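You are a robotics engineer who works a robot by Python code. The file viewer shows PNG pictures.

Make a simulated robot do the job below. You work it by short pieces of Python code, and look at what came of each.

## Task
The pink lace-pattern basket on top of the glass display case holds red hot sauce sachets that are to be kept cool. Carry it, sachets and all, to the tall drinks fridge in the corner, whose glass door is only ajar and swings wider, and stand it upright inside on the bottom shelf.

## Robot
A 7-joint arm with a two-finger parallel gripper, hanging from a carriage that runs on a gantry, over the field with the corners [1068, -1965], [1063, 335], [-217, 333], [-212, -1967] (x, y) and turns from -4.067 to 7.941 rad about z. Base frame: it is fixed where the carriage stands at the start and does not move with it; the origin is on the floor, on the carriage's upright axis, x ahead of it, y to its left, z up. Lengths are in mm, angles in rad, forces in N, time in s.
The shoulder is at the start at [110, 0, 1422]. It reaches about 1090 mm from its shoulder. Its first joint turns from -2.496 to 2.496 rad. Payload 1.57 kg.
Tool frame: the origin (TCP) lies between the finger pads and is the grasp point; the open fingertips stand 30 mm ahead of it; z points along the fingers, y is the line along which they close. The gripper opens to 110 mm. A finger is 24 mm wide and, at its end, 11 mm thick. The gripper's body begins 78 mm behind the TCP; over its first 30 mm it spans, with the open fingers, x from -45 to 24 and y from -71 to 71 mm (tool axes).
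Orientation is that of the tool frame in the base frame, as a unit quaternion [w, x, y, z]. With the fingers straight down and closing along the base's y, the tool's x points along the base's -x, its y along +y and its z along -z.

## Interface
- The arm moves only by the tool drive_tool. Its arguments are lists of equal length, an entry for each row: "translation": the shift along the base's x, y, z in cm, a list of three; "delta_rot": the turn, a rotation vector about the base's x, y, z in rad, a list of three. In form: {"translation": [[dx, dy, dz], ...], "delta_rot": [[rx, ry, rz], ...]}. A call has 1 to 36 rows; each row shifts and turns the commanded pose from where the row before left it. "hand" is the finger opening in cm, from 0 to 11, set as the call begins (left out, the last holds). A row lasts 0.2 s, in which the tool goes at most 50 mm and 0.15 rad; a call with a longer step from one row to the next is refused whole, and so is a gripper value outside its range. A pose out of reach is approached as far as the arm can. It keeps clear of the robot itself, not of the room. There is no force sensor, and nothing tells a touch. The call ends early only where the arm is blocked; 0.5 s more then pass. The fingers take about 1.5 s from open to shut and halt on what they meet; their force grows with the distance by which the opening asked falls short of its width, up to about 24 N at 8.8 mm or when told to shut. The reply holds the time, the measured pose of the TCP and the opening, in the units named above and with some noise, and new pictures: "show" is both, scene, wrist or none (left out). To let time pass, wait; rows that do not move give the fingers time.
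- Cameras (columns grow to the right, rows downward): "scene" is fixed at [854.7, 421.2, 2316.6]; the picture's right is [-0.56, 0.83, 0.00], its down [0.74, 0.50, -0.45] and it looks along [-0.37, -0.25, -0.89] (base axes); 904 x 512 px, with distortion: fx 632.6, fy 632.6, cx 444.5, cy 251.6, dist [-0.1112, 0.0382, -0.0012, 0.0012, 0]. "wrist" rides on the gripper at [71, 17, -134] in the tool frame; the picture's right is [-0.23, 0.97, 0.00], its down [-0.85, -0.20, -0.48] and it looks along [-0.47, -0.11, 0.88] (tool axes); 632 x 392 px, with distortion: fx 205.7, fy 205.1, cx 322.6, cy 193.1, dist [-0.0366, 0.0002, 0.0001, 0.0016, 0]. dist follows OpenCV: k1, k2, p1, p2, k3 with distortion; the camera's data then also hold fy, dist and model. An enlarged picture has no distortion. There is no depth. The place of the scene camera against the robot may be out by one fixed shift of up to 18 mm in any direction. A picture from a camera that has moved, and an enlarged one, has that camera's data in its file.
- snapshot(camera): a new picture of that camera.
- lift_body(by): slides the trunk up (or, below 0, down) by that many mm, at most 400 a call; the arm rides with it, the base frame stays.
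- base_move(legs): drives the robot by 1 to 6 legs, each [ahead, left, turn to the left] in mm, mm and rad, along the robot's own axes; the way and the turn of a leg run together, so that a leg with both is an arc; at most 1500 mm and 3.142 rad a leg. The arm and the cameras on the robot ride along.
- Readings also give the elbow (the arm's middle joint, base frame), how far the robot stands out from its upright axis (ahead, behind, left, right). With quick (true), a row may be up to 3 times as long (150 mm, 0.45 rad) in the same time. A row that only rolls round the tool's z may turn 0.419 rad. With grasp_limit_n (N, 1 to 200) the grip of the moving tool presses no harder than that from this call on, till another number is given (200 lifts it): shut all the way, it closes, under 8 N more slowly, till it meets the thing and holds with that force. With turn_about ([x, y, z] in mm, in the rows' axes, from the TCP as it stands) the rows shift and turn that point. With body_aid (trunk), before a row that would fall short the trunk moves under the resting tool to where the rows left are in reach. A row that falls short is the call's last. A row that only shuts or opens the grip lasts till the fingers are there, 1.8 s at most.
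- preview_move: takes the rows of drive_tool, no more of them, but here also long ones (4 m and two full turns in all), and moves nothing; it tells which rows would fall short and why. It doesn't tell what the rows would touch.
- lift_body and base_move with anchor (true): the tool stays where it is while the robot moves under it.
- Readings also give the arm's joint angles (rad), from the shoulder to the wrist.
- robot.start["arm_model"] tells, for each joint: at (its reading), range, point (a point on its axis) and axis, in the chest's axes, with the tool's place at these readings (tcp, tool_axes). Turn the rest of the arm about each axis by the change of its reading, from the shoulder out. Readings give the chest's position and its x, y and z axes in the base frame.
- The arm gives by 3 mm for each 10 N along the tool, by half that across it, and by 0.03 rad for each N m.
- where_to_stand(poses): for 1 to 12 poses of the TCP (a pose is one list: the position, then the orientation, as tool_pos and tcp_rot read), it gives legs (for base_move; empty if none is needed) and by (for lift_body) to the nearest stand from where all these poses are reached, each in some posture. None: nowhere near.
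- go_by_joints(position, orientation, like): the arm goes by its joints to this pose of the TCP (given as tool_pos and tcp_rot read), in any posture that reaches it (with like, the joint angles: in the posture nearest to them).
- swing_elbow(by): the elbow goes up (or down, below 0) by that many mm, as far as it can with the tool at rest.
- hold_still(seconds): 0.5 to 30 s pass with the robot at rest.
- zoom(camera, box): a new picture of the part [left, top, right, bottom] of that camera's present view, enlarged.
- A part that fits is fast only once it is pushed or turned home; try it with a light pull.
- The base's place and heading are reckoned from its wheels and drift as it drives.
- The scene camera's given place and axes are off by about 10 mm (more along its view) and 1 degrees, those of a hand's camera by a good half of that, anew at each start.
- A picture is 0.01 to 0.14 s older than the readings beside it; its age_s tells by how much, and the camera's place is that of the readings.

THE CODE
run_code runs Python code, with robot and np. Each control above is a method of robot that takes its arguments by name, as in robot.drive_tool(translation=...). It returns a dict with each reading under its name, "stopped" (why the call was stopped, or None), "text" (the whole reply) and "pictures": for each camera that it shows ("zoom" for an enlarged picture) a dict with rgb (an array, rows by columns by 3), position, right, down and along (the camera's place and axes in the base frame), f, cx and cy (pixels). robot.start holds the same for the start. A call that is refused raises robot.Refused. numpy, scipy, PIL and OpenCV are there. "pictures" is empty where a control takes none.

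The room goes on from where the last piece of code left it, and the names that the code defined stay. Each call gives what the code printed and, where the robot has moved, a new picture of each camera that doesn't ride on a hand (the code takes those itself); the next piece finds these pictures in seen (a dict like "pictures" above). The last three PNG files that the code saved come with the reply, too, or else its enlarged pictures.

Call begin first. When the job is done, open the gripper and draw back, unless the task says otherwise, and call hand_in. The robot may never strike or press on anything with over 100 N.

Request:
begin()

```text
The code runs in /workdir/runs/start0.
time: 0.0
tool_pos: [-325.8, 465.0, 999.8]
tcp_rot: [-0.001, 0.0, 1.0, 0.0]
opening: 110.0
joint angles: [-1.686, 0.452, -0.454, 0.157, -0.19, -0.686, 2.491]
elbow: [-153.4, 340.8, 1236.5]
trunk travel left (down, up): [-275.0, 320.0]
robot x, y, heading: [0.7, 2.0, -0.002]
stands out: [347.0, 422.0, 537.0, 100.0]
chest position: [-1.0, 0.6, 1337.2]
chest axes: [[1.0, 0.0, 0.0], [0.0, 1.0, 0.0], [0.0, 0.0, 1.0]]
at 0 s; pictures: scene
```

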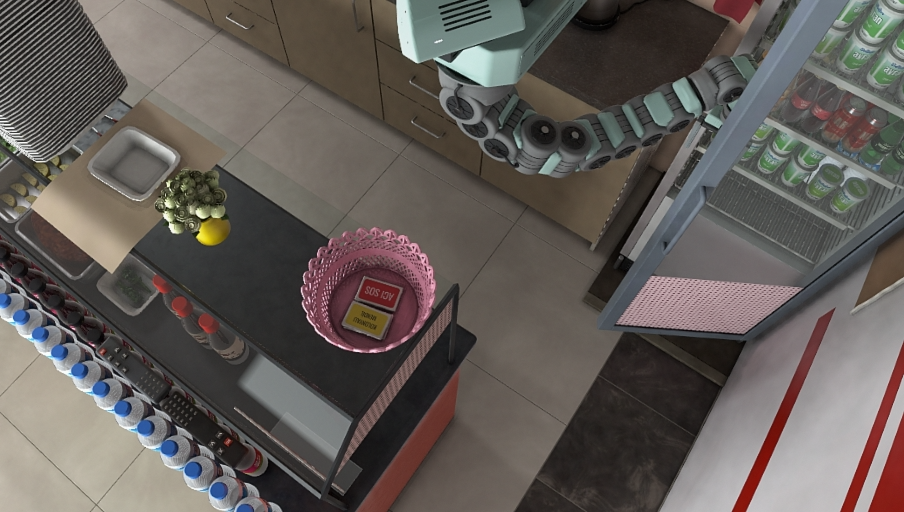

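```python
import json
def short(d):
    return {k:(v if k not in('pictures',) else list(v.keys())) for k,v in d.items()}
print(short(robot.start))
print({k:(v if k!='rgb' else v.shape) for k,v in robot.start['pictures']['scene'].items()})
from PIL import Image
r=robot.snapshot(camera='wrist')
p=r['pictures']['wrist']
print({k:(v if k!='rgb' else v.shape) for k,v in p.items()})
Image.fromarray(p['rgb']).resize((1264,784),Image.LANCZOS).save('w.png')
Image.fromarray(robot.start['pictures']['scene']['rgb']).resize((1808,1024),Image.LANCZOS).save('s.png')
```

```text
{'stopped': None, 'text': 'time: 0.0\ntool_pos: [-325.8, 465.0, 999.8]\ntcp_rot: [-0.001, 0.0, 1.0, 0.0]\nopening: 110.0\njoint angles: [-1.686, 0.452, -0.454, 0.157, -0.19, -0.686, 2.491]\nelbow: [-153.4, 340.8, 1236.5]\ntrunk travel left (down, up): [-275.0, 320.0]\nrobot x, y, heading: [0.7, 2.0, -0.002]\nstands out: [347.0, 422.0, 537.0, 100.0]\nchest position: [-1.0, 0.6, 1337.2]\nchest axes: [[1.0, 0.0, 0.0], [0.0, 1.0, 0.0], [0.0, 0.0, 1.0]]', 'time': 0.0, 'tool_pos': [-325.8, 465.0, 999.8], 'tcp_rot': [-0.001, 0.0, 1.0, 0.0], 'opening': 110.0, 'joint angles': [-1.686, 0.452, -0.454, 0.157, -0.19, -0.686, 2.491], 'elbow': [-153.4, 340.8, 1236.5], 'trunk travel left (down, up)': [-275.0, 320.0], 'robot x, y, heading': [0.7, 2.0, -0.002], 'stands out': [347.0, 422.0, 537.0, 100.0], 'chest position': [-1.0, 0.6, 1337.2], 'chest axes': [[1.0, 0.0, 0.0], [0.0, 1.0, 0.0], [0.0, 0.0, 1.0]], 'pictures': ['scene', 'wrist'], 'arm_model': {'at': [-1.68581, 0.45256, -0.45309, 0.15708, -0.18989, -0.68644, 2.49128], 'range': [[-2.46091, 2.46091], [-0.41888, 0.64577], [-0.62832, 0.62832], [-0.29671, 0.64577], [-2.86234, 2.86234], [-0.68068, 0.68068], [-3.00197, 3.00197]], 'point': [[110.0, 0.0, 85.0], [100.9, 79.2, -98.8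], [58.6, 196.1, -125.0], [-155.2, 335.5, -99.0], [-201.0, 370.4, -68.4], [-326.2, 465.7, -103.9], [-326.1, 465.7, -163.9]], 'axis': [[0.0, 0.0, -1.0], [2.9802, 0.3443, 0.0], [0.0485, -0.4203, -1.9547], [2.0975, 3.3402, -0.666], [-0.7028, 0.5349, 0.4691], [1.817, 2.3871, 0.0003], [0.0002, 0.0, -1.0]], 'slides': [False, False, False, False, False, False, False], 'tcp': [-326.1, 465.7, -336.9], 'tool_axes': [[-1.0, 0.0003, -0.0002], [0.0003, 1.0, 0.0], [0.0002, 0.0, -1.0]]}}
{'position': array([ 854.7,  421.2, 2316.6]), 'right': array([-0.5636,  0.826 ,  0.    ]), 'down': array([ 0.7369,  0.5028, -0.4519]), 'along': array([-0.3733, -0.2547, -0.8921]), 'f': 632.6, 'cx': 444.5, 'cy': 251.6, 'fy': 632.6, 'dist': array([-0.1112,  0.0382, -0.0012,  0.0012,  0.    ]), 'model': 'radial', 'age_s': 0.031, 'rgb': (512, 904, 3)}
{'position': array([-396.8,  483. , 1134.1]), 'right': array([2.280e-01, 9.737e-01, 6.000e-04]), 'down': array([ 0.8541, -0.2002,  0.48  ]), 'along': array([ 0.4675, -0.1089, -0.8773]), 'f': 205.7, 'cx': 322.6, 'cy': 193.1, 'fy': 205.1, 'dist': array([-0.0366,  0.0002,  0.0001,  0.0016,  0.    ]), 'model': 'radial', 'age_s': 0.021, 'rgb': (392, 632, 3)}
at 0 s; pictures: w.png, s.png
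```

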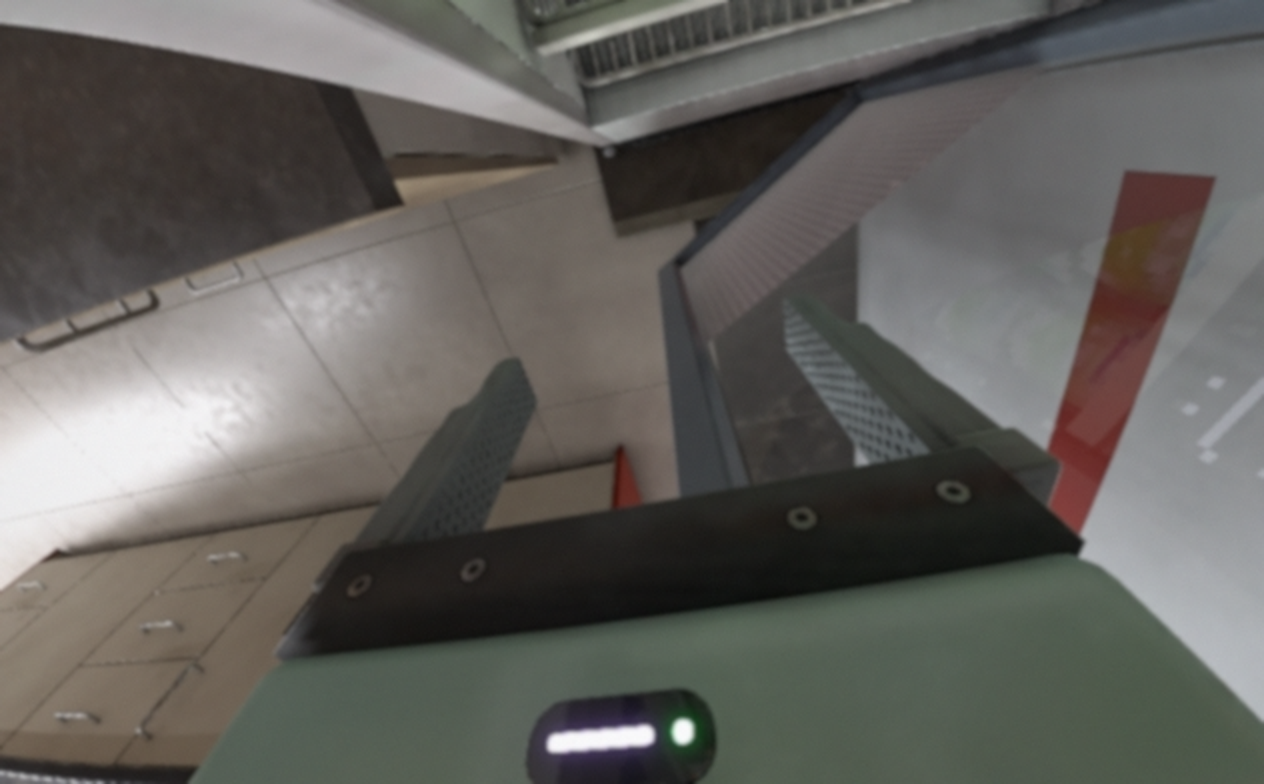

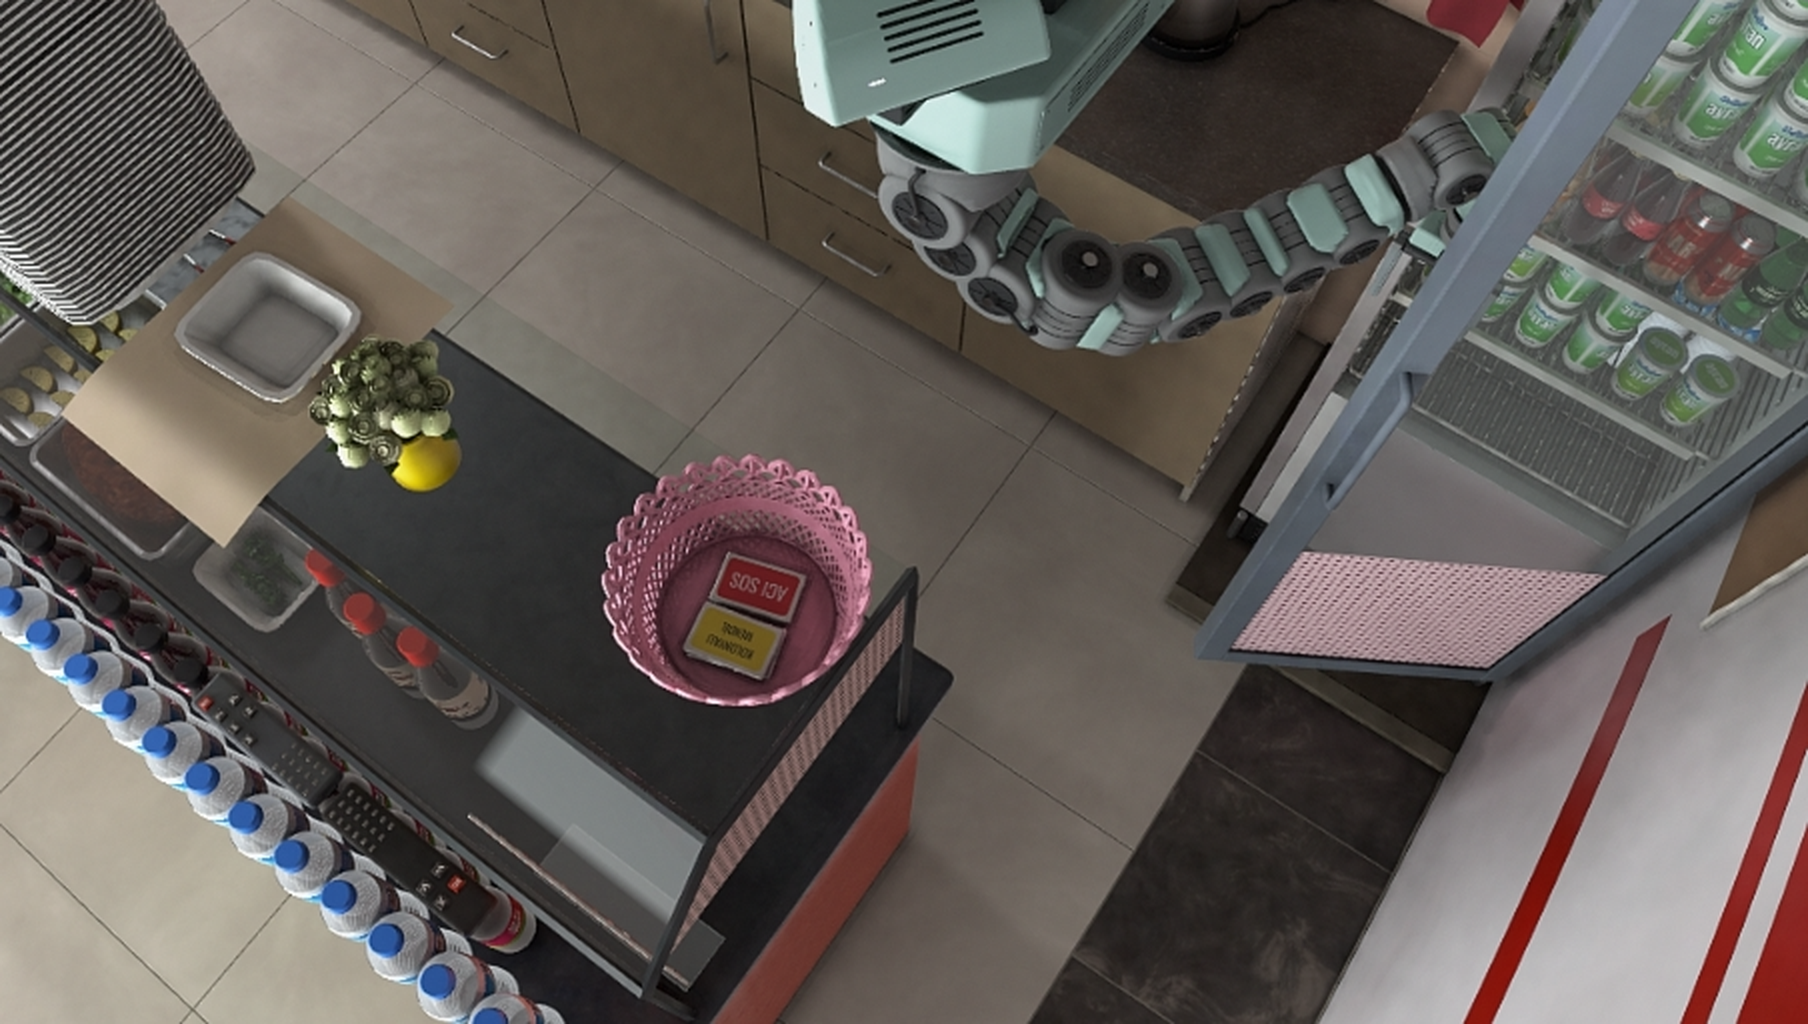

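```python
import cv2
from scipy.spatial.transform import Rotation as R
np.set_printoptions(precision=3,suppress=True)
def Kof(p):
    return np.array([[p['f'],0,p['cx']],[0,p.get('fy',p['f']),p['cy']],[0,0,1.]])
def dist(p):
    d=p.get('dist',None)
    return np.zeros(5) if d is None else np.array(d,float)
def ray(p,u,v):
    x,y=cv2.undistortPointsIter(np.array([[[u,v]]],float),Kof(p),dist(p),None,None,(cv2.TERM_CRITERIA_COUNT|cv2.TERM_CRITERIA_EPS,100,1e-9))[0,0]
    d=x*np.array(p['right'])+y*np.array(p['down'])+np.array(p['along'])
    return np.array(p['position'],float),d/np.linalg.norm(d)
def onplane(p,u,v,val,ax=2):
    o,d=ray(p,u,v); return o+d*(val-o[ax])/d[ax]
def proj(p,X):
    X=np.atleast_2d(np.array(X,float))-p['position']
    C=np.stack([X@p['right'],X@p['down'],X@p['along']],1)
    return cv2.projectPoints(C,np.zeros(3),np.zeros(3),Kof(p),dist(p))[0][:,0]
def tri(obs):
    A=np.zeros((3,3));b=np.zeros(3);rs=[]
    for p,u,v in obs:
        o,d=ray(p,u,v);M=np.eye(3)-np.outer(d,d);A+=M;b+=M@o;rs.append((o,M))
    X=np.linalg.solve(A,b)
    return X,[round(float(np.linalg.norm(M@(X-o))),1) for o,M in rs]
S0=robot.start['pictures']['scene'];W0=p
for n,(u,v) in dict(doorfree=(600,329),hinge=(745,340),plinth1=(584,300),plinth2=(722,385),cab=(592,250),wall=(678,490),case=(456,416)).items():
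    print(n,[onplane(S0,u,v,z) for z in (0,100,200)])
for n,(u,v) in dict(doorfree=(331,135),hinge=(430,46),plinth1=(309,118),corner=(305,72),cab=(279,81),case=(310,223)).items():
    print('w',n,[onplane(W0,u,v,z) for z in (0,100,200)])
for i,box in enumerate([[560,0,904,400],[280,200,500,400]]):
    z=robot.zoom(camera='scene',box=box)['pictures']['zoom']
    print(z['rgb'].shape,z['f'])
    Image.fromarray(z['rgb']).save(f'z{i}.png')
```

```text
doorfree [array([-176.532,  450.432,    0.   ]), array([-132.017,  449.17 ,  100.   ]), array([-87.502, 447.908, 200.   ])]
hinge [array([-457.06 ,  953.351,    0.   ]), array([-400.436,  930.379,  100.   ]), array([-343.812,  907.408,  200.   ])]
plinth1 [array([-248.75 ,  339.104,    0.   ]), array([-201.117,  342.647,  100.   ]), array([-153.485,  346.191,  200.   ])]
plinth2 [array([-238.298,  948.793,    0.   ]), array([-191.117,  926.018,  100.   ]), array([-143.936,  903.244,  200.   ])]
cab [array([-464.091,  259.072,    0.   ]), array([-407.163,  266.071,  100.   ]), array([-350.235,  273.069,  200.   ])]
wall [array([201.586, 973.585,   0.   ]), array([229.779, 949.74 , 100.   ]), array([257.971, 925.896, 200.   ])]
case [array([418.09 , 173.943,   0.   ]), array([436.937, 184.616, 100.   ]), array([455.784, 195.289, 200.   ])]
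w doorfree [array([-134.837,  469.274,    0.   ]), array([-157.936,  470.484,  100.   ]), array([-181.035,  471.694,  200.   ])]
w hinge [array([-434.593,  999.706,    0.   ]), array([-431.26 ,  954.145,  100.   ]), array([-427.928,  908.584,  200.   ])]
w plinth1 [array([-248.493,  375.257,    0.   ]), array([-261.57 ,  384.757,  100.   ]), array([-274.647,  394.258,  200.   ])]
w corner [array([-458.91 ,  410.861,    0.   ]), array([-453.433,  417.222,  100.   ]), array([-447.956,  423.583,  200.   ])]
w cab [array([-451.322,  276.935,    0.   ]), array([-446.514,  295.105,  100.   ]), array([-441.707,  313.275,  200.   ])]
w case [array([415.41 , 205.035,   0.   ]), array([343.793, 229.545, 100.   ]), array([272.176, 254.054, 200.   ])]
(513, 904, 3) 764.0
(513, 904, 3) 1600.8
at 0 s; pictures: z0.png, z1.png
```

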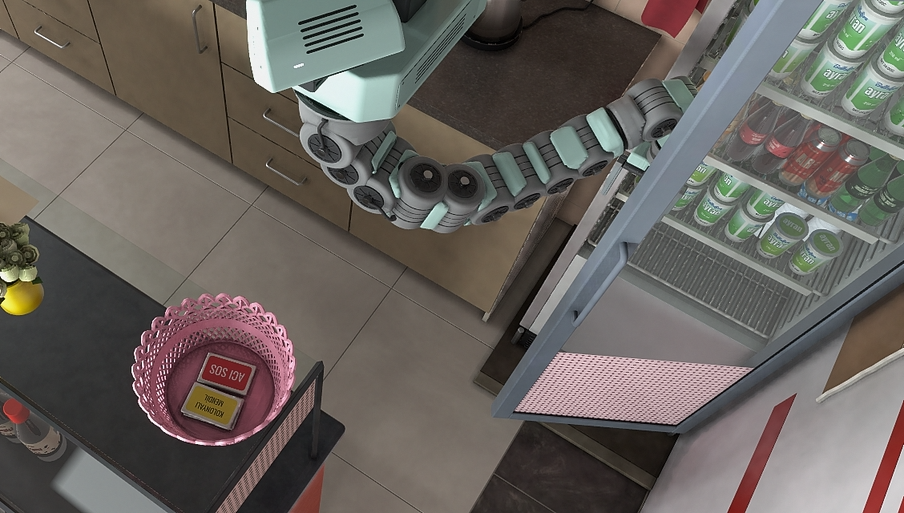

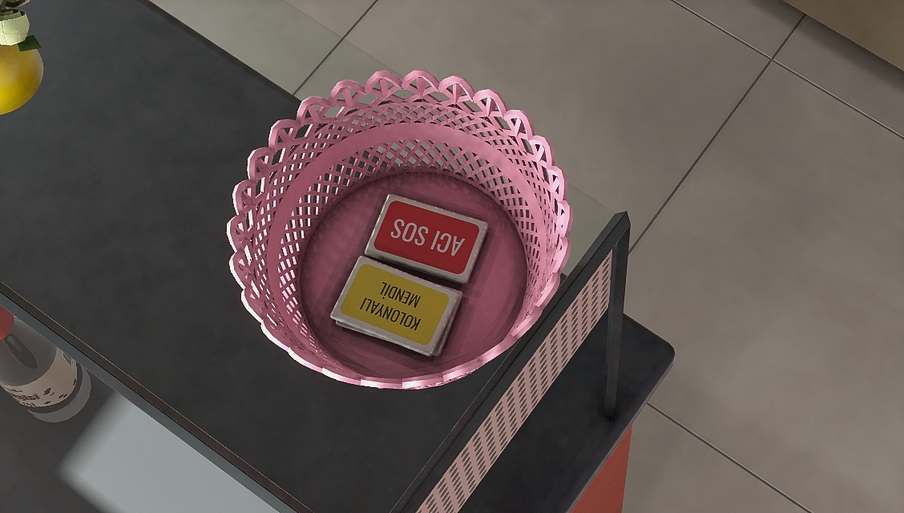

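```python
AM=robot.start['arm_model']
LAST=dict(robot.start)
PICS={}
def upd(r):
    global LAST
    if 'tool_pos' in r: LAST=r
    return r
def Rq(q): return R.from_quat([q[1],q[2],q[3],q[0]])
def qR(r):
    q=r.as_quat(); return [float(q[3]),float(q[0]),float(q[1]),float(q[2])]
def pose(): return np.array(LAST['tool_pos'],float),Rq(LAST['tcp_rot'])
def st(r=None):
    r=r or LAST
    print('t',r['time'],'pos',r['tool_pos'],'z',Rq(r['tcp_rot']).as_matrix()[:,2],'x',Rq(r['tcp_rot']).as_matrix()[:,0],'open',r['opening'],'\n  q',r['joint angles'],'elbow',r['elbow'],'base',r['robot x, y, heading'],'chestz',r['chest position'][2],'stopped',r['stopped'])
def rows(wps,step=30,rstep=0.1,start=None):
    p0,r0=start or pose();T=[];D=[]
    for p1,r1 in wps:
        p1=p0 if p1 is None else np.array(p1,float); r1=r0 if r1 is None else r1
        rv=(r1*r0.inv()).as_rotvec();dp=p1-p0
        n=max(1,int(np.ceil(max(np.linalg.norm(dp)/step,np.linalg.norm(rv)/rstep))))
        T+=[list(map(float,dp/n/10))]*n;D+=[list(map(float,rv/n))]*n
        p0,r0=p1,r1
    return T,D
def go(wps,step=30,rstep=0.1,verbose=True,**kw):
    T,D=rows(wps,step,rstep)
    for i in range(0,len(T),36):
        r=upd(robot.drive_tool(translation=T[i:i+36],delta_rot=D[i:i+36],**kw))
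        if r['stopped']: print(r['text']);break
    if verbose: st()
    return r
def prev(wps,step=45,rstep=0.14):
    T,D=rows(wps,step,rstep)
    if len(T)>36: T,D=rows(wps,200,0.5)
    r=robot.preview_move(translation=T,delta_rot=D);print(r['text']);return r
def snap(name,cam='wrist',scale=2,save=True):
    r=robot.snapshot(camera=cam);p=r['pictures'][cam];PICS[name]=p
    if save:
        im=Image.fromarray(p['rgb']);im.resize((im.width*scale,im.height*scale),Image.BICUBIC).save(name+'.png')
    return p
def zoom(name,cam,box):
    p=robot.zoom(camera=cam,box=box)['pictures']['zoom'];PICS[name]=p
    Image.fromarray(p['rgb']).save(name+'.png');return p
def frame(z,x):
    z=np.array(z,float);z/=np.linalg.norm(z);x=np.array(x,float);x=x-z*(x@z);x/=np.linalg.norm(x)
    return R.from_matrix(np.stack([x,np.cross(z,x),z],1))
PICS['S0']=S0;PICS['W0']=W0
def fk(q):
    Rm=np.eye(3);t=np.zeros(3);pts=[]
    for i in range(7):
        a=np.array(AM['axis'][i]);c=np.array(AM['point'][i]);pts.append(Rm@c+t)
        Ri=R.from_rotvec(a*(q[i]-AM['at'][i])).as_matrix()
        t=Rm@(c-Ri@c)+t;Rm=Rm@Ri
    pts.append(Rm@np.array(AM['tcp'])+t)
    return np.array(pts),Rm@np.array(AM['tool_axes']).T
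print(fk(np.zeros(7)))
prev([([-270,380,1000],None)])
go([([-270,380,1000],None)])
snap('w1')
```

```text
(array([[ 110.   ,    0.   ,   85.   ],
       [ 189.721,   -0.049,  -98.8  ],
       [ 189.701,   28.555, -222.587],
       [ 249.58 ,   28.599, -472.053],
       [ 249.606,   28.569, -537.26 ],
       [ 144.46 ,   28.581, -659.578],
       [ 144.401,   28.527, -719.578],
       [ 144.399,   28.524, -892.578]]), array([[-1.,  0.,  0.],
       [ 0.,  1., -0.],
       [-0., -0., -1.]]))
would fall short: row 2, 3 (row 2: joint 3, 6 at its end (1 is at the shoulder); short by 30.0 mm and 0.0 rad; the last pose is in reach with the trunk moved by 150.0 mm; with body_aid the robot looks for a place from which the rows are in reach)
t 1.1 pos [-306.1, 433.1, 1000.2] z [-0.002  0.002 -1.   ] x [-1.     0.002  0.002] open 110.0 
  q [-1.435, 0.435, -0.632, 0.147, -0.291, -0.686, 2.548] elbow [-127.1, 313.6, 1236.1] base [0.7, 2.0, -0.002] chestz 1336.9 stopped None
at 1 s; pictures: scene, w1.png
```

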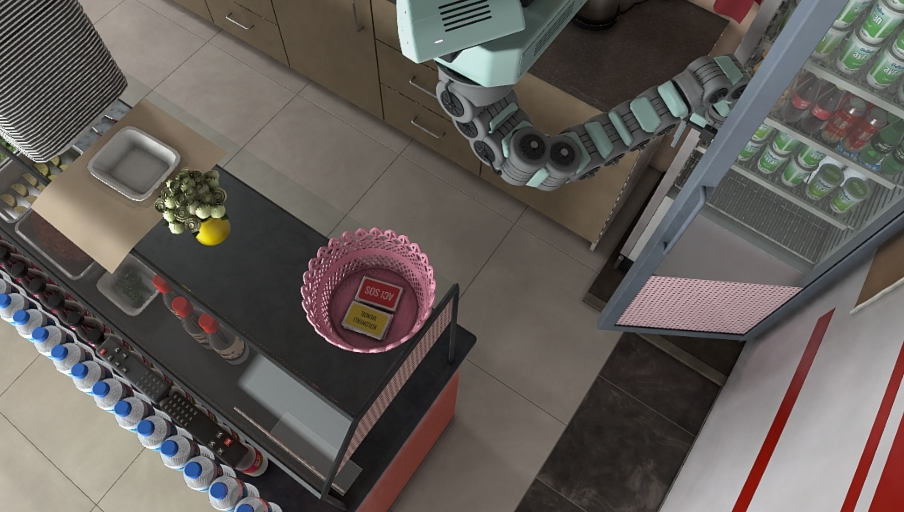

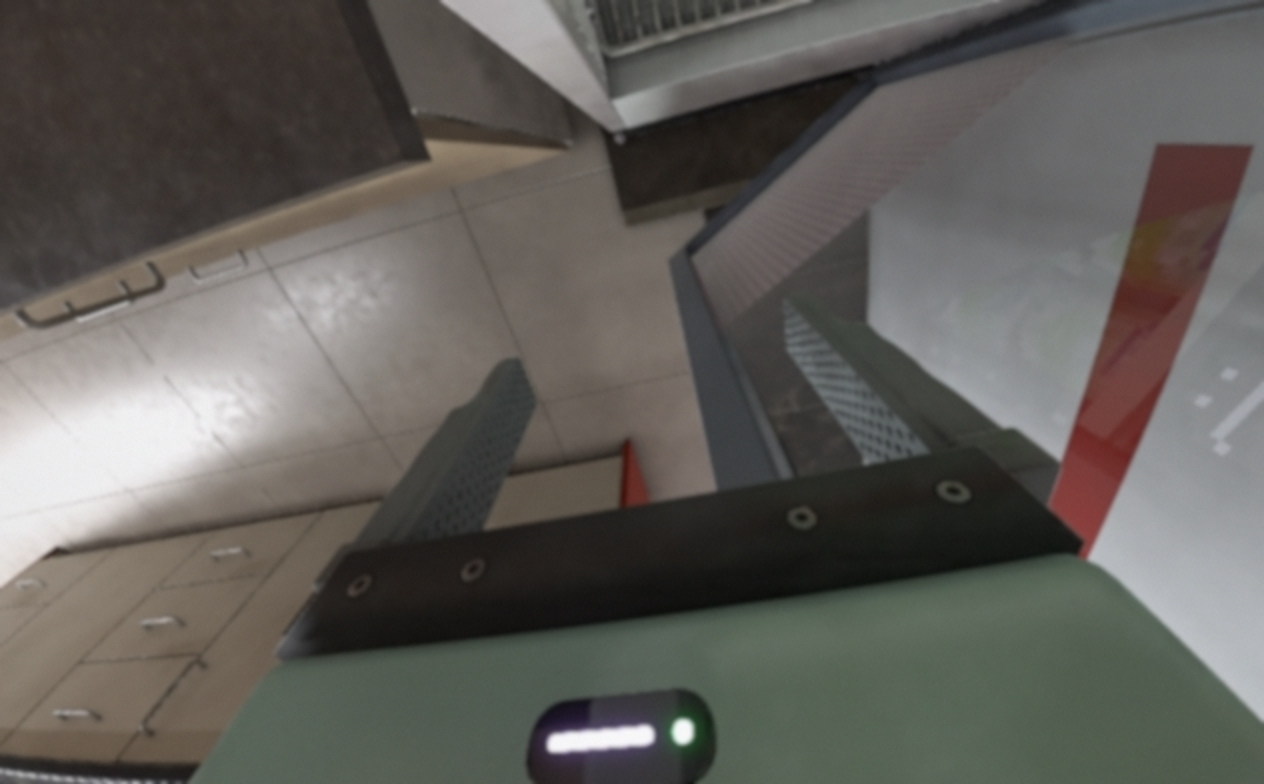

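```python
DATA=[robot.start,LAST]
_upd=upd
def upd(r):
    global LAST
    if 'tool_pos' in r:
        LAST=r;DATA.append({k:v for k,v in r.items() if k!='pictures'})
    return r
r=upd(robot.base_move(legs=[[60,-200,0]]));st();print(r['text'])
snap('w2')
r=upd(robot.lift_body(by=150));st()
snap('w3')
```

```text
t 2.9 pos [-245.8, 233.7, 999.5] z [-0.002  0.    -1.   ] x [-1.     0.     0.002] open 110.0 
  q [-1.436, 0.435, -0.63, 0.148, -0.29, -0.686, 2.548] elbow [-70.2, 114.4, 1238.4] base [60.5, -203.0, 0.001] chestz 1335.2 stopped None
time: 2.9
tool_pos: [-245.8, 233.7, 999.5]
tcp_rot: [-0.001, 0.0, 1.0, 0.0]
opening: 110.0
joint angles: [-1.436, 0.435, -0.63, 0.148, -0.29, -0.686, 2.548]
elbow: [-70.2, 114.4, 1238.4]
trunk travel left (down, up): [-275.0, 320.0]
robot x, y, heading: [60.5, -203.0, 0.001]
stands out: [347.0, 401.0, 505.0, 100.0]
chest position: [59.9, -198.6, 1335.2]
chest axes: [[1.0, -0.0001, 0.0], [0.0001, 1.0, 0.0], [0.0, 0.0, 1.0]]
t 5.3 pos [-246.4, 234.6, 1150.6] z [-0.002  0.    -1.   ] x [-1.     0.     0.002] open 110.0 
  q [-1.436, 0.433, -0.632, 0.148, -0.295, -0.686, 2.546] elbow [-66.2, 111.2, 1384.5] base [58.5, -203.8, 0.003] chestz 1487.7 stopped None
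at 5 s; pictures: scene, w2.png, w3.png
```

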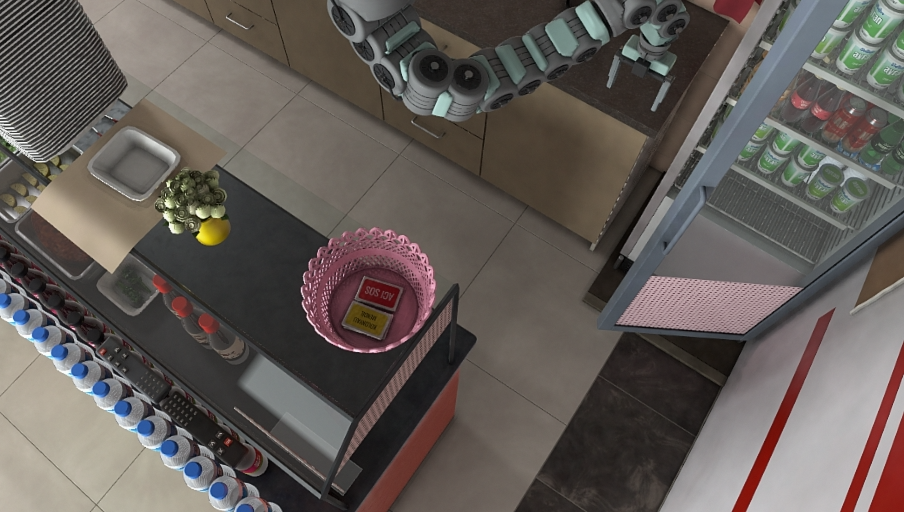

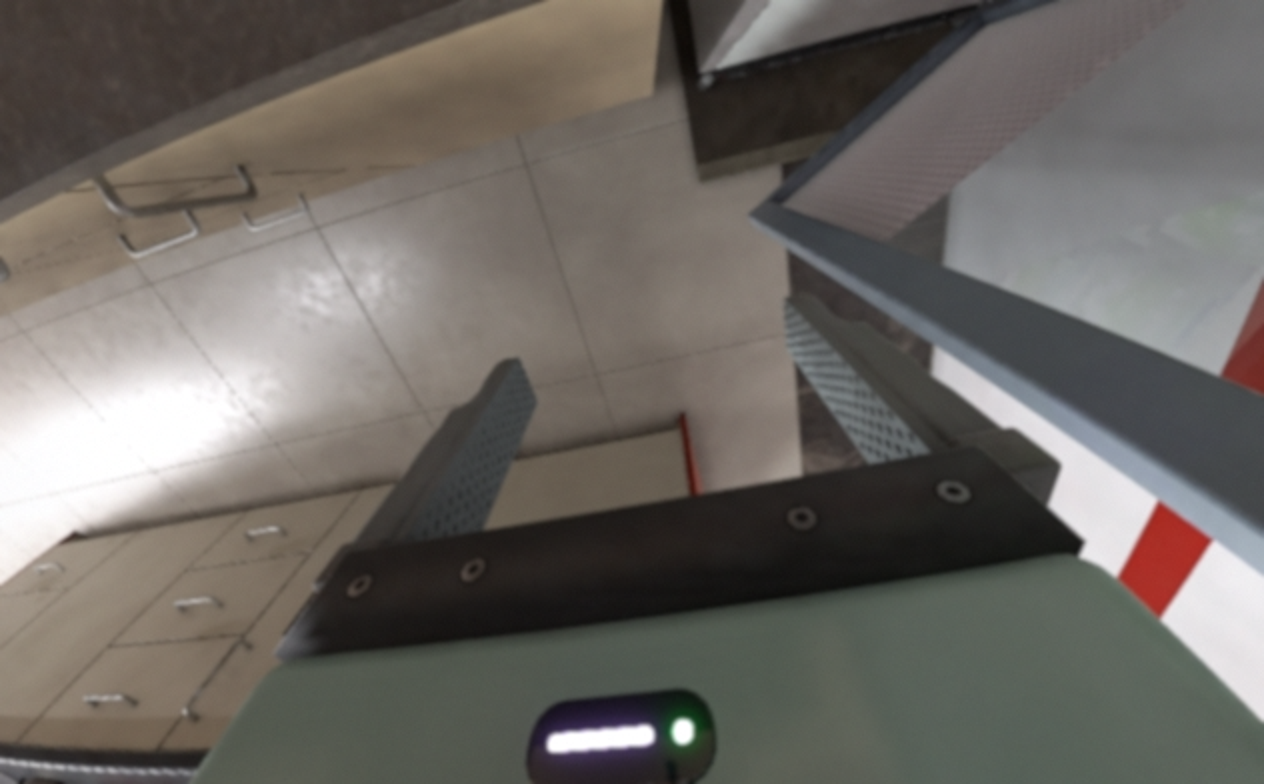

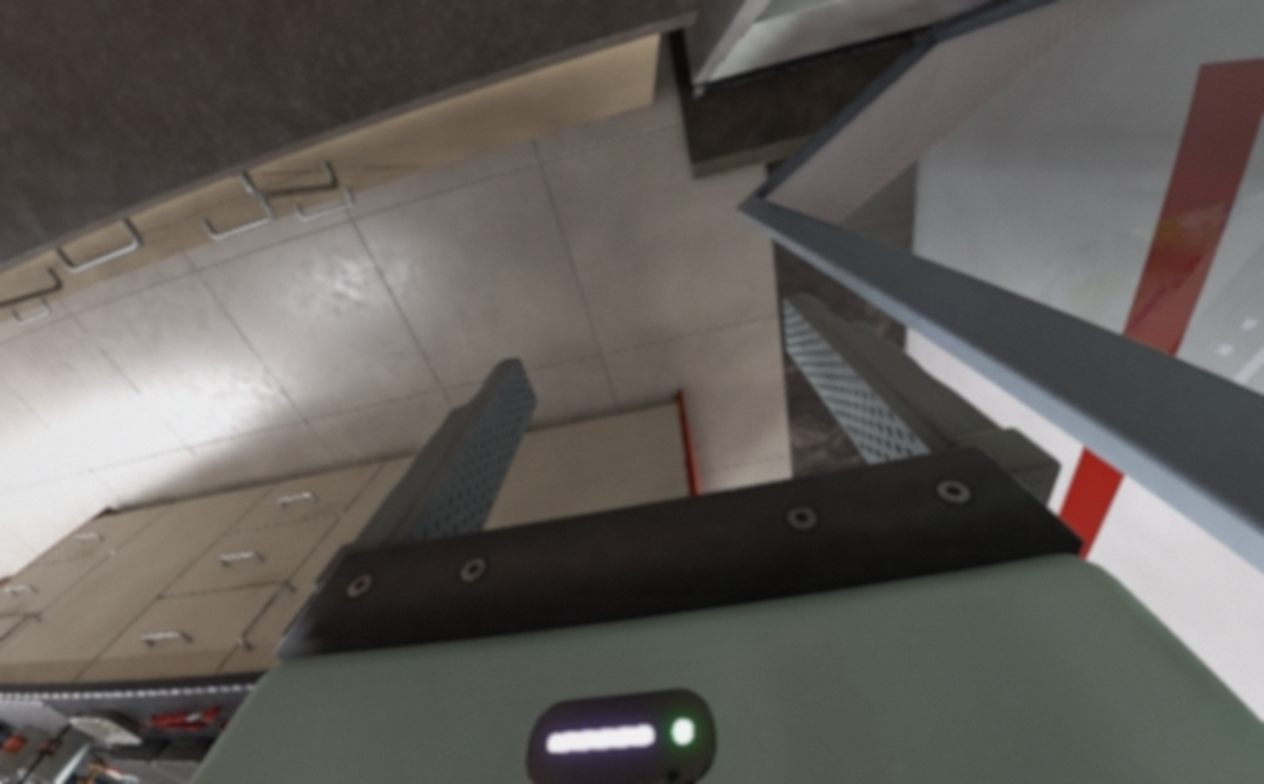

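```python
def T2(*obs):
    o=[]
    for n,u,v in obs:
        p=PICS[n]
        if p['rgb'].shape[1]==632: u,v=(u+.5)/2-.5,(v+.5)/2-.5
        o.append((p,u,v))
    return tri(o)
print('door outer',T2(('W0',661,270),('w1',670,260),('w2',751,215),('w3',739,208)))
print('door outer+scene',T2(('W0',661,270),('w1',670,260),('w2',751,215),('w3',739,208),('S0',599,329)))
print('door inner',T2(('W0',676,262),('w1',688,250),('w2',768,201),('w3',756,194)))
print('door hinge in',T2(('W0',857,85),('w1',872,68),('w2',982,7),('w3',930,30)))
print('plinth corner',T2(('W0',618,237),('w1',627,225),('w2',702,182),('w3',694,179)),T2(('W0',618,237),('w1',627,225),('w2',702,182),('w3',694,179),('S0',584,300)))
print('foot',T2(('W0',609,152),('w1',619,137),('w2',707,80),('w3',699,91)))
print('case corner',T2(('W0',620,446),('w1',627,439),('w2',683,413),('w3',680,391)))
print('counter corner',T2(('W0',402,205),('w1',429,158),('w3',696,17)))
print('tile',T2(('W0',456,222),('w1',461,210),('w2',524,165),('w3',540,168)))
z=zoom('zg','scene',[580,0,730,130])
P,Ro=pose()
for y in(-55,55): print(proj(z,P+Ro.apply([0,y,30])))
```

```text
door outer (array([-163.539,  464.556,  117.505]), [2.9, 3.6, 2.5, 2.9])
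door outer+scene (array([-152.771,  464.835,   65.817]), [1.8, 3.4, 8.5, 13.0, 19.7])
door inner (array([-185.345,  504.591,  144.623]), [5.0, 3.4, 7.5, 7.3])
door hinge in (array([-444.653,  916.182,  164.875]), [2.1, 2.0, 1.3, 1.9])
plinth corner (array([-252.403,  374.208,   20.65 ]), [2.5, 2.8, 2.5, 2.1]) (array([-250.163,  367.298,    4.807]), [7.1, 5.4, 9.2, 8.6, 28.3])
foot (array([-442.495,  408.774,  109.18 ]), [3.4, 2.2, 1.7, 2.3])
case corner (array([398.735, 206.718,  16.671]), [2.4, 2.8, 1.5, 2.0])
counter corner (array([-414.403,  318.472,  841.047]), [2.4, 1.2, 3.2])
tile (array([-386.316,  -46.278,  -31.567]), [4.3, 5.0, 4.2, 5.1])
[[291.668 368.844]]
[[445.025 443.818]]
at 5 s; pictures: zg.png
```

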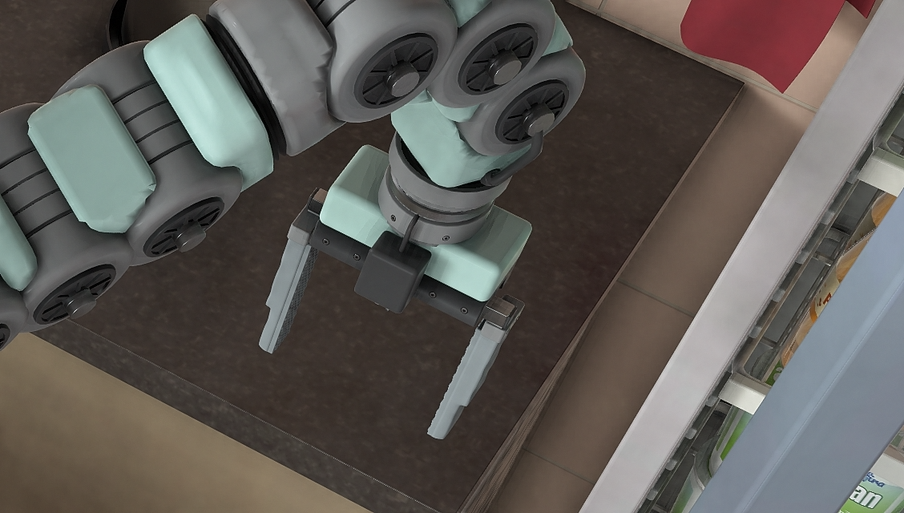

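```python
L=65.15
def rot(ax,a):
    c,s=np.cos(a),np.sin(a)
    if ax==0: return np.array([[1,0,0],[0,c,-s],[0,s,c]])
    if ax==1: return np.array([[c,0,s],[0,1,0],[-s,0,c]])
    return np.array([[c,-s,0],[s,c,0],[0,0,1]])
# chain: (length before, joint idx, axis, sign)
def mkchain(s3=1,s4=-1,s6=-1):
    return [(0,0,2,-1),(85,1,1,-1),(L,1,1,-1),(L,1,1,-1),(L,2,0,s3),(L,2,0,s3),(L,3,1,s4),(L,3,1,s4),(L,3,1,s4),(L,3,1,s4),(L,4,2,-1),(59.2,5,1,s6),(L,5,1,s6),(L,5,1,s6),(60,6,2,-1)]
def FK(q,base=(0,0,0),cz=0,CH=None):
    CH=CH or CHAIN
    Rm=rot(2,base[2]);p=np.array([base[0],base[1],cz])+Rm@np.array([110,0,85.]);pts=[]
    for l,j,ax,s in CH:
        p=p-Rm[:,2]*l;pts.append(p);Rm=Rm@rot(ax,s*q[j])
    p=p-Rm[:,2]*173;pts.append(p)
    return np.array(pts),Rm@np.diag([-1,1,-1.])
best=None
for s3 in(1,-1):
  for s4 in(1,-1):
    for s6 in(1,-1):
        P_,R_=FK(AM['at'],CH=mkchain(s3,s4,s6));e=np.linalg.norm(P_[-1]-AM['tcp'])
        if best is None or e<best[0]: best=(e,s3,s4,s6)
print(best);CHAIN=mkchain(*best[1:])
print(FK(AM['at']))
def cur():
    b=LAST['robot x, y, heading'];c=LAST['chest position'];ax=np.array(LAST['chest axes'])
    return np.array(LAST['joint angles']),(c[0],c[1],float(np.arctan2(ax[0][1],ax[0][0]))),c[2]
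print(cur(),FK(*cur())[0][-1],LAST['tool_pos'])
```

```text
(np.float64(0.037389405890655474), -1, -1, -1)
(array([[ 110.   ,    0.   ,   85.   ],
       [ 110.   ,    0.   ,    0.   ],
       [ 106.731,   28.3  ,  -58.591],
       [ 100.85 ,   79.202,  -98.827],
       [  93.543,  142.457, -112.607],
       [  58.642,  196.057, -124.996],
       [   3.191,  229.185, -133.495],
       [ -51.825,  264.047, -131.928],
       [-105.051,  299.783, -120.334],
       [-155.176,  335.515,  -98.998],
       [-200.967,  370.362,  -68.445],
       [-242.575,  402.026,  -40.683],
       [-293.397,  440.716,  -53.52 ],
       [-326.229,  465.722, -103.931],
       [-326.201,  465.717, -163.931],
       [-326.12 ,  465.704, -336.931]]), array([[-1.,  0.,  0.],
       [ 0.,  1., -0.],
       [-0., -0., -1.]]))
(array([-1.436,  0.433, -0.632,  0.148, -0.295, -0.686,  2.546]), (59.4, -200.0, -9.999999966666667e-05), 1487.7) [-246.641  234.168 1151.39 ] [-246.4, 234.6, 1150.6]
at 5 s; pictures: none, as the robot has not moved
```

```python
from scipy.optimize import least_squares
LIM=np.array(AM['range']);SC=np.array([1,3,2,4,1,3,1.])
def IK(P,Ro,base,cz,q0,w=0.5,qref=None,margin=0.01):
    Rt=Ro.as_matrix();P=np.array(P,float);qref=np.array(q0 if qref is None else qref,float)
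    lo,hi=LIM[:,0]+margin,LIM[:,1]-margin
    def f(q):
        pts,Rm=FK(q,base,cz)
        return np.r_[pts[-1]-P,300*R.from_matrix(Rm@Rt.T).as_rotvec(),w*(q-qref)*SC]
    s=least_squares(f,np.clip(q0,lo+1e-6,hi-1e-6),bounds=(lo,hi),x_scale=1/SC)
    return s.x,float(np.linalg.norm(s.fun[:6]))
def IKall(P,Ro,base,cz,n=12,seed=0):
    rg=np.random.default_rng(seed);out=[]
    for i in range(n):
        q0=LIM[:,0]+(LIM[:,1]-LIM[:,0])*rg.uniform(.1,.9,7)
        q,e=IK(P,Ro,base,cz,q0,w=2,qref=np.array([0,.1,0,.2,0,0,0]))
        if e<3 and not any(np.abs((q-o)*SC).max()<0.15 for o in out): out.append(q)
    return out
for z in (1400,1450,1500,1600): print(z,onplane(S0,517,85,z),onplane(S0,470,85,z),onplane(S0,418,62,z),onplane(S0,523,28,z))
Rv=frame([-0.5,0.85,-0.15],[0,0,1])
for q in IKall([-200,280,1000],Rv,(60,-200,np.pi/2),1487):
    print(q,FK(q,(60,-200,np.pi/2),1487)[0][[3,5,9,13]].round(0).tolist())
print()
for q in IKall([-200,280,1000],Rv,(60,-200,0),1487):
    print(q,FK(q,(60,-200,0),1487)[0][[3,5,9,13]].round(0).tolist())
```

```text
1400 [ 102.163   73.636 1400.   ] [ 152.644    0.389 1400.   ] [ 160.319 -114.859 1400.   ] [ -34.314    5.621 1400.   ]
1450 [ 143.213   92.595 1450.   ] [ 190.94    23.344 1450.   ] [ 198.197  -85.617 1450.   ] [  14.181   28.291 1450.   ]
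1500 [ 184.264  111.555 1500.   ] [ 229.237   46.299 1500.   ] [ 236.075  -56.375 1500.   ] [  62.676   50.961 1500.   ]
1600 [ 266.365  149.474 1600.   ] [ 305.831   92.209 1600.   ] [ 311.832    2.108 1600.   ] [ 159.667   96.3   1600.   ]
[-0.488 -0.173 -0.237  0.522 -2.349  0.096 -1.228] [[76.0, -119.0, 1362.0], [92.0, -183.0, 1250.0], [-1.0, -158.0, 1054.0], [-83.0, 81.0, 1035.0]]
[-0.271 -0.196 -0.423  0.517  0.928 -0.21   1.398] [[70.0, -126.0, 1363.0], [63.0, -200.0, 1259.0], [-69.0, -163.0, 1088.0], [-83.0, 81.0, 1035.0]]
[-0.977 -0.174  0.191  0.526 -1.019 -0.215 -1.736] [[88.0, -109.0, 1362.0], [148.0, -135.0, 1250.0], [128.0, -52.0, 1049.0], [-83.0, 82.0, 1035.0]]

[-1.312 -0.153 -0.618  0.347  0.698 -0.221  0.913] [[162.0, -229.0, 1361.0], [112.0, -270.0, 1255.0], [-59.0, -145.0, 1140.0], [-83.0, 81.0, 1035.0]]
[-1.847 -0.041 -0.355  0.393 -2.408  0.085 -1.479] [[172.0, -208.0, 1357.0], [155.0, -229.0, 1232.0], [1.0, -156.0, 1068.0], [-83.0, 81.0, 1035.0]]
at 5 s; pictures: none, as the robot has not moved
```

```python
def base_to(x,y,h,**kw):
    q,b,cz=cur();d=rot(2,-b[2])@np.array([x-b[0],y-b[1],0]);dh=(h-b[2]+np.pi)%(2*np.pi)-np.pi
    legs=[]
    if np.hypot(d[0],d[1])>1: legs.append([float(d[0]),float(d[1]),0.])
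    if abs(dh)>0.003: legs.append([0.,0.,float(dh)])
    r=upd(robot.base_move(legs=legs,**kw));st();print(r['stands out']);return r
def byj(q,**kw):
    _,b,cz=cur();pts,Rm=FK(q,b,cz)
    r=upd(robot.go_by_joints(position=list(map(float,pts[-1])),orientation=qR(R.from_matrix(Rm)),like=list(map(float,q))));st();return r
def jpath(q1,n=8):
    q0,b,cz=cur()
    for t in np.linspace(0,1,n):
        pts,Rm=FK(q0+(np.array(q1)-q0)*t,b,cz);print(pts[[5,9,12,15]].round(0).tolist())
base_to(30,-400,0)
q,b,cz=cur()
qs=IKall([-170,130,1050],frame([-0.4,0.9,-0.1],[0,0,1]),b,cz,n=20)
for q in qs: print(q)
```

```text
t 7.0 pos [-275.4, 29.7, 1150.7] z [-0.002 -0.    -1.   ] x [-1.    -0.002  0.002] open 110.0 
  q [-1.436, 0.433, -0.632, 0.148, -0.295, -0.686, 2.546] elbow [-97.4, -90.6, 1389.2] base [31.0, -404.5, 0.0] chestz 1487.7 stopped None
[347.0, 401.0, 505.0, 100.0]
[-1.394 -0.109 -0.618  0.385  0.66  -0.198  1.109]
[-1.748 -0.036 -0.386  0.422 -2.582  0.109 -1.346]
[-2.426 -0.016  0.211  0.44  -0.747 -0.188 -1.977]
at 7 s; pictures: scene
```

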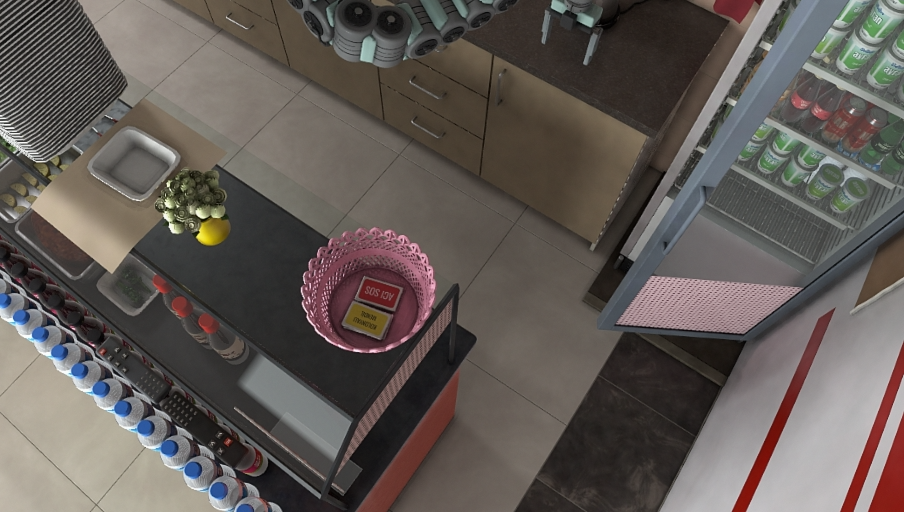

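```python
jpath(qs[0])
byj(qs[0]);print(LAST['text'])
snap('w4')
```

```text
[[128.0, -210.0, 1355.0], [-98.0, -91.0, 1389.0], [-242.0, 6.0, 1435.0], [-277.0, 29.0, 1151.0]]
[[126.0, -231.0, 1320.0], [-92.0, -101.0, 1344.0], [-227.0, 9.0, 1397.0], [-365.0, -8.0, 1144.0]]
[[123.0, -260.0, 1291.0], [-87.0, -119.0, 1300.0], [-206.0, 9.0, 1355.0], [-429.0, -22.0, 1171.0]]
[[119.0, -294.0, 1267.0], [-83.0, -145.0, 1258.0], [-180.0, 4.0, 1307.0], [-456.0, -1.0, 1208.0]]
[[113.0, -332.0, 1250.0], [-79.0, -179.0, 1220.0], [-152.0, -11.0, 1252.0], [-439.0, 48.0, 1227.0]]
[[107.0, -373.0, 1241.0], [-77.0, -221.0, 1187.0], [-121.0, -39.0, 1194.0], [-379.0, 104.0, 1209.0]]
[[100.0, -414.0, 1240.0], [-75.0, -269.0, 1161.0], [-90.0, -83.0, 1137.0], [-285.0, 140.0, 1147.0]]
[[93.0, -455.0, 1247.0], [-74.0, -323.0, 1144.0], [-61.0, -144.0, 1086.0], [-170.0, 130.0, 1050.0]]
t 11.8 pos [-170.3, 130.2, 1049.5] z [-0.408  0.907 -0.103] x [-0.04   0.095  0.995] open 110.0 
  q [-1.503, -0.084, -0.559, 0.4, 0.672, -0.173, 1.272] elbow [-64.3, -330.8, 1126.9] base [33.9, -403.0, 0.002] chestz 1486.1 stopped None
time: 11.8
tool_pos: [-170.3, 130.2, 1049.5]
tcp_rot: [-0.563, 0.404, 0.623, 0.363]
opening: 110.0
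joint angles: [-1.503, -0.084, -0.559, 0.4, 0.672, -0.173, 1.272]
elbow: [-64.3, -330.8, 1126.9]
trunk travel left (down, up): [-426.0, 169.0]
robot x, y, heading: [33.9, -403.0, 0.002]
stands out: [347.0, 272.0, 589.0, 123.0]
chest position: [31.4, -403.5, 1486.1]
chest axes: [[1.0, 0.0031, 0.0], [-0.0031, 1.0, 0.0], [0.0, 0.0, 1.0]]
at 12 s; pictures: scene, w4.png
```

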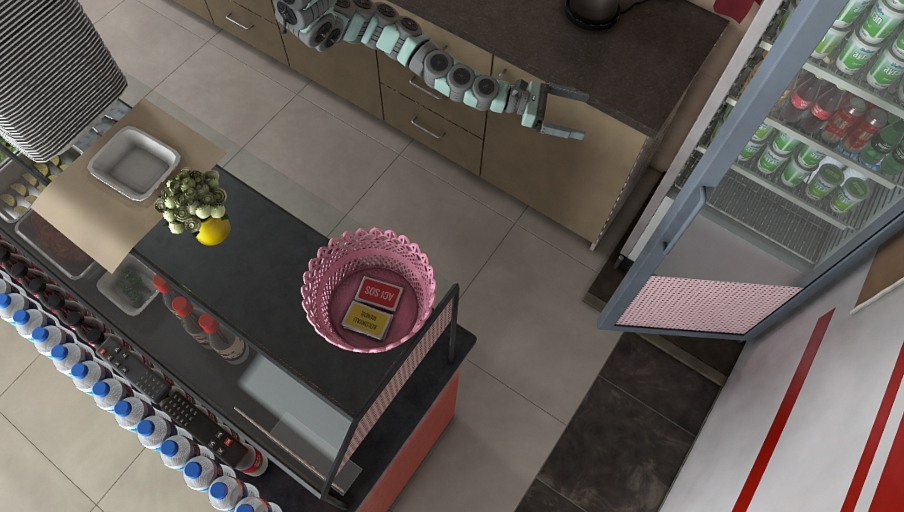

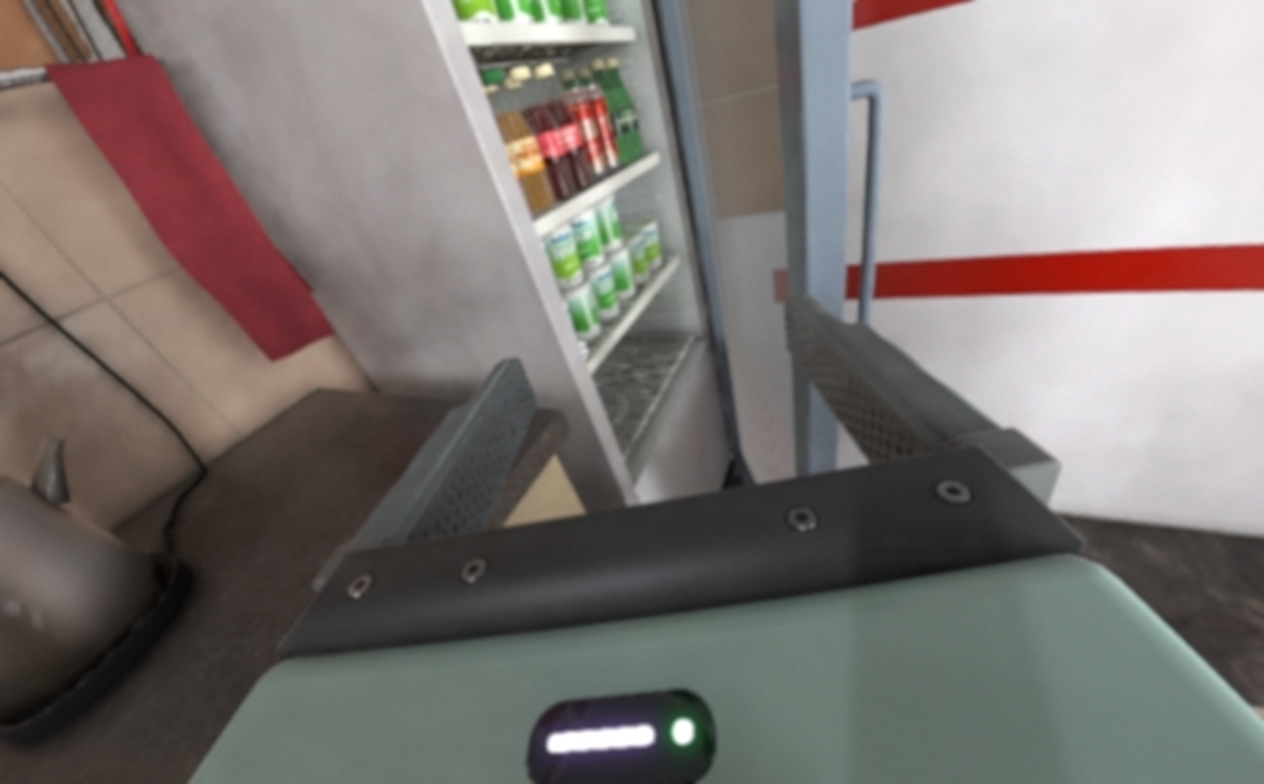

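```python
CAL=[]
def calshot(name,half=60):
    P,Ro=pose();c=proj(S0,P)[0]
    box=[int(max(0,c[0]-half*1.3)),int(max(0,c[1]-half*.75)),int(min(904,c[0]+half*1.3)),int(min(512,c[1]+half*.75))]
    z=zoom(name,'scene',box);CAL.append((name,P,Ro,LAST['opening']))
    print(name,[proj(z,P+Ro.apply([0,y,30]))[0].round(1) for y in(-60.5,60.5)])
calshot('c1')
base_to(130,-250,0)
go([([-60,280,950],frame([-0.55,0.8,-0.3],[0,0,1]))])
snap('w5')
calshot('c2')
```

```text
c1 [array([525.6, 173. ]), array([506.2, 382.8])]
t 13.5 pos [-70.5, 284.8, 1049.6] z [-0.406  0.908 -0.102] x [-0.038  0.095  0.995] open 110.0 
  q [-1.503, -0.084, -0.559, 0.4, 0.67, -0.173, 1.272] elbow [35.1, -174.3, 1129.0] base [129.6, -250.1, -0.0] chestz 1487.9 stopped None
[347.0, 272.0, 589.0, 123.0]
t 14.8 pos [-60.4, 278.8, 951.1] z [-0.538  0.79  -0.295] x [-0.164  0.245  0.955] open 110.0 
  q [-1.318, -0.068, -0.461, 0.372, 0.469, -0.25, 1.511] elbow [69.9, -141.4, 1091.2] base [129.9, -249.6, -0.0] chestz 1485.8 stopped None
c2 [array([492.3, 160.8]), array([523.9, 390.5])]
at 15 s; pictures: scene, c1.png, w5.png, c2.png
```

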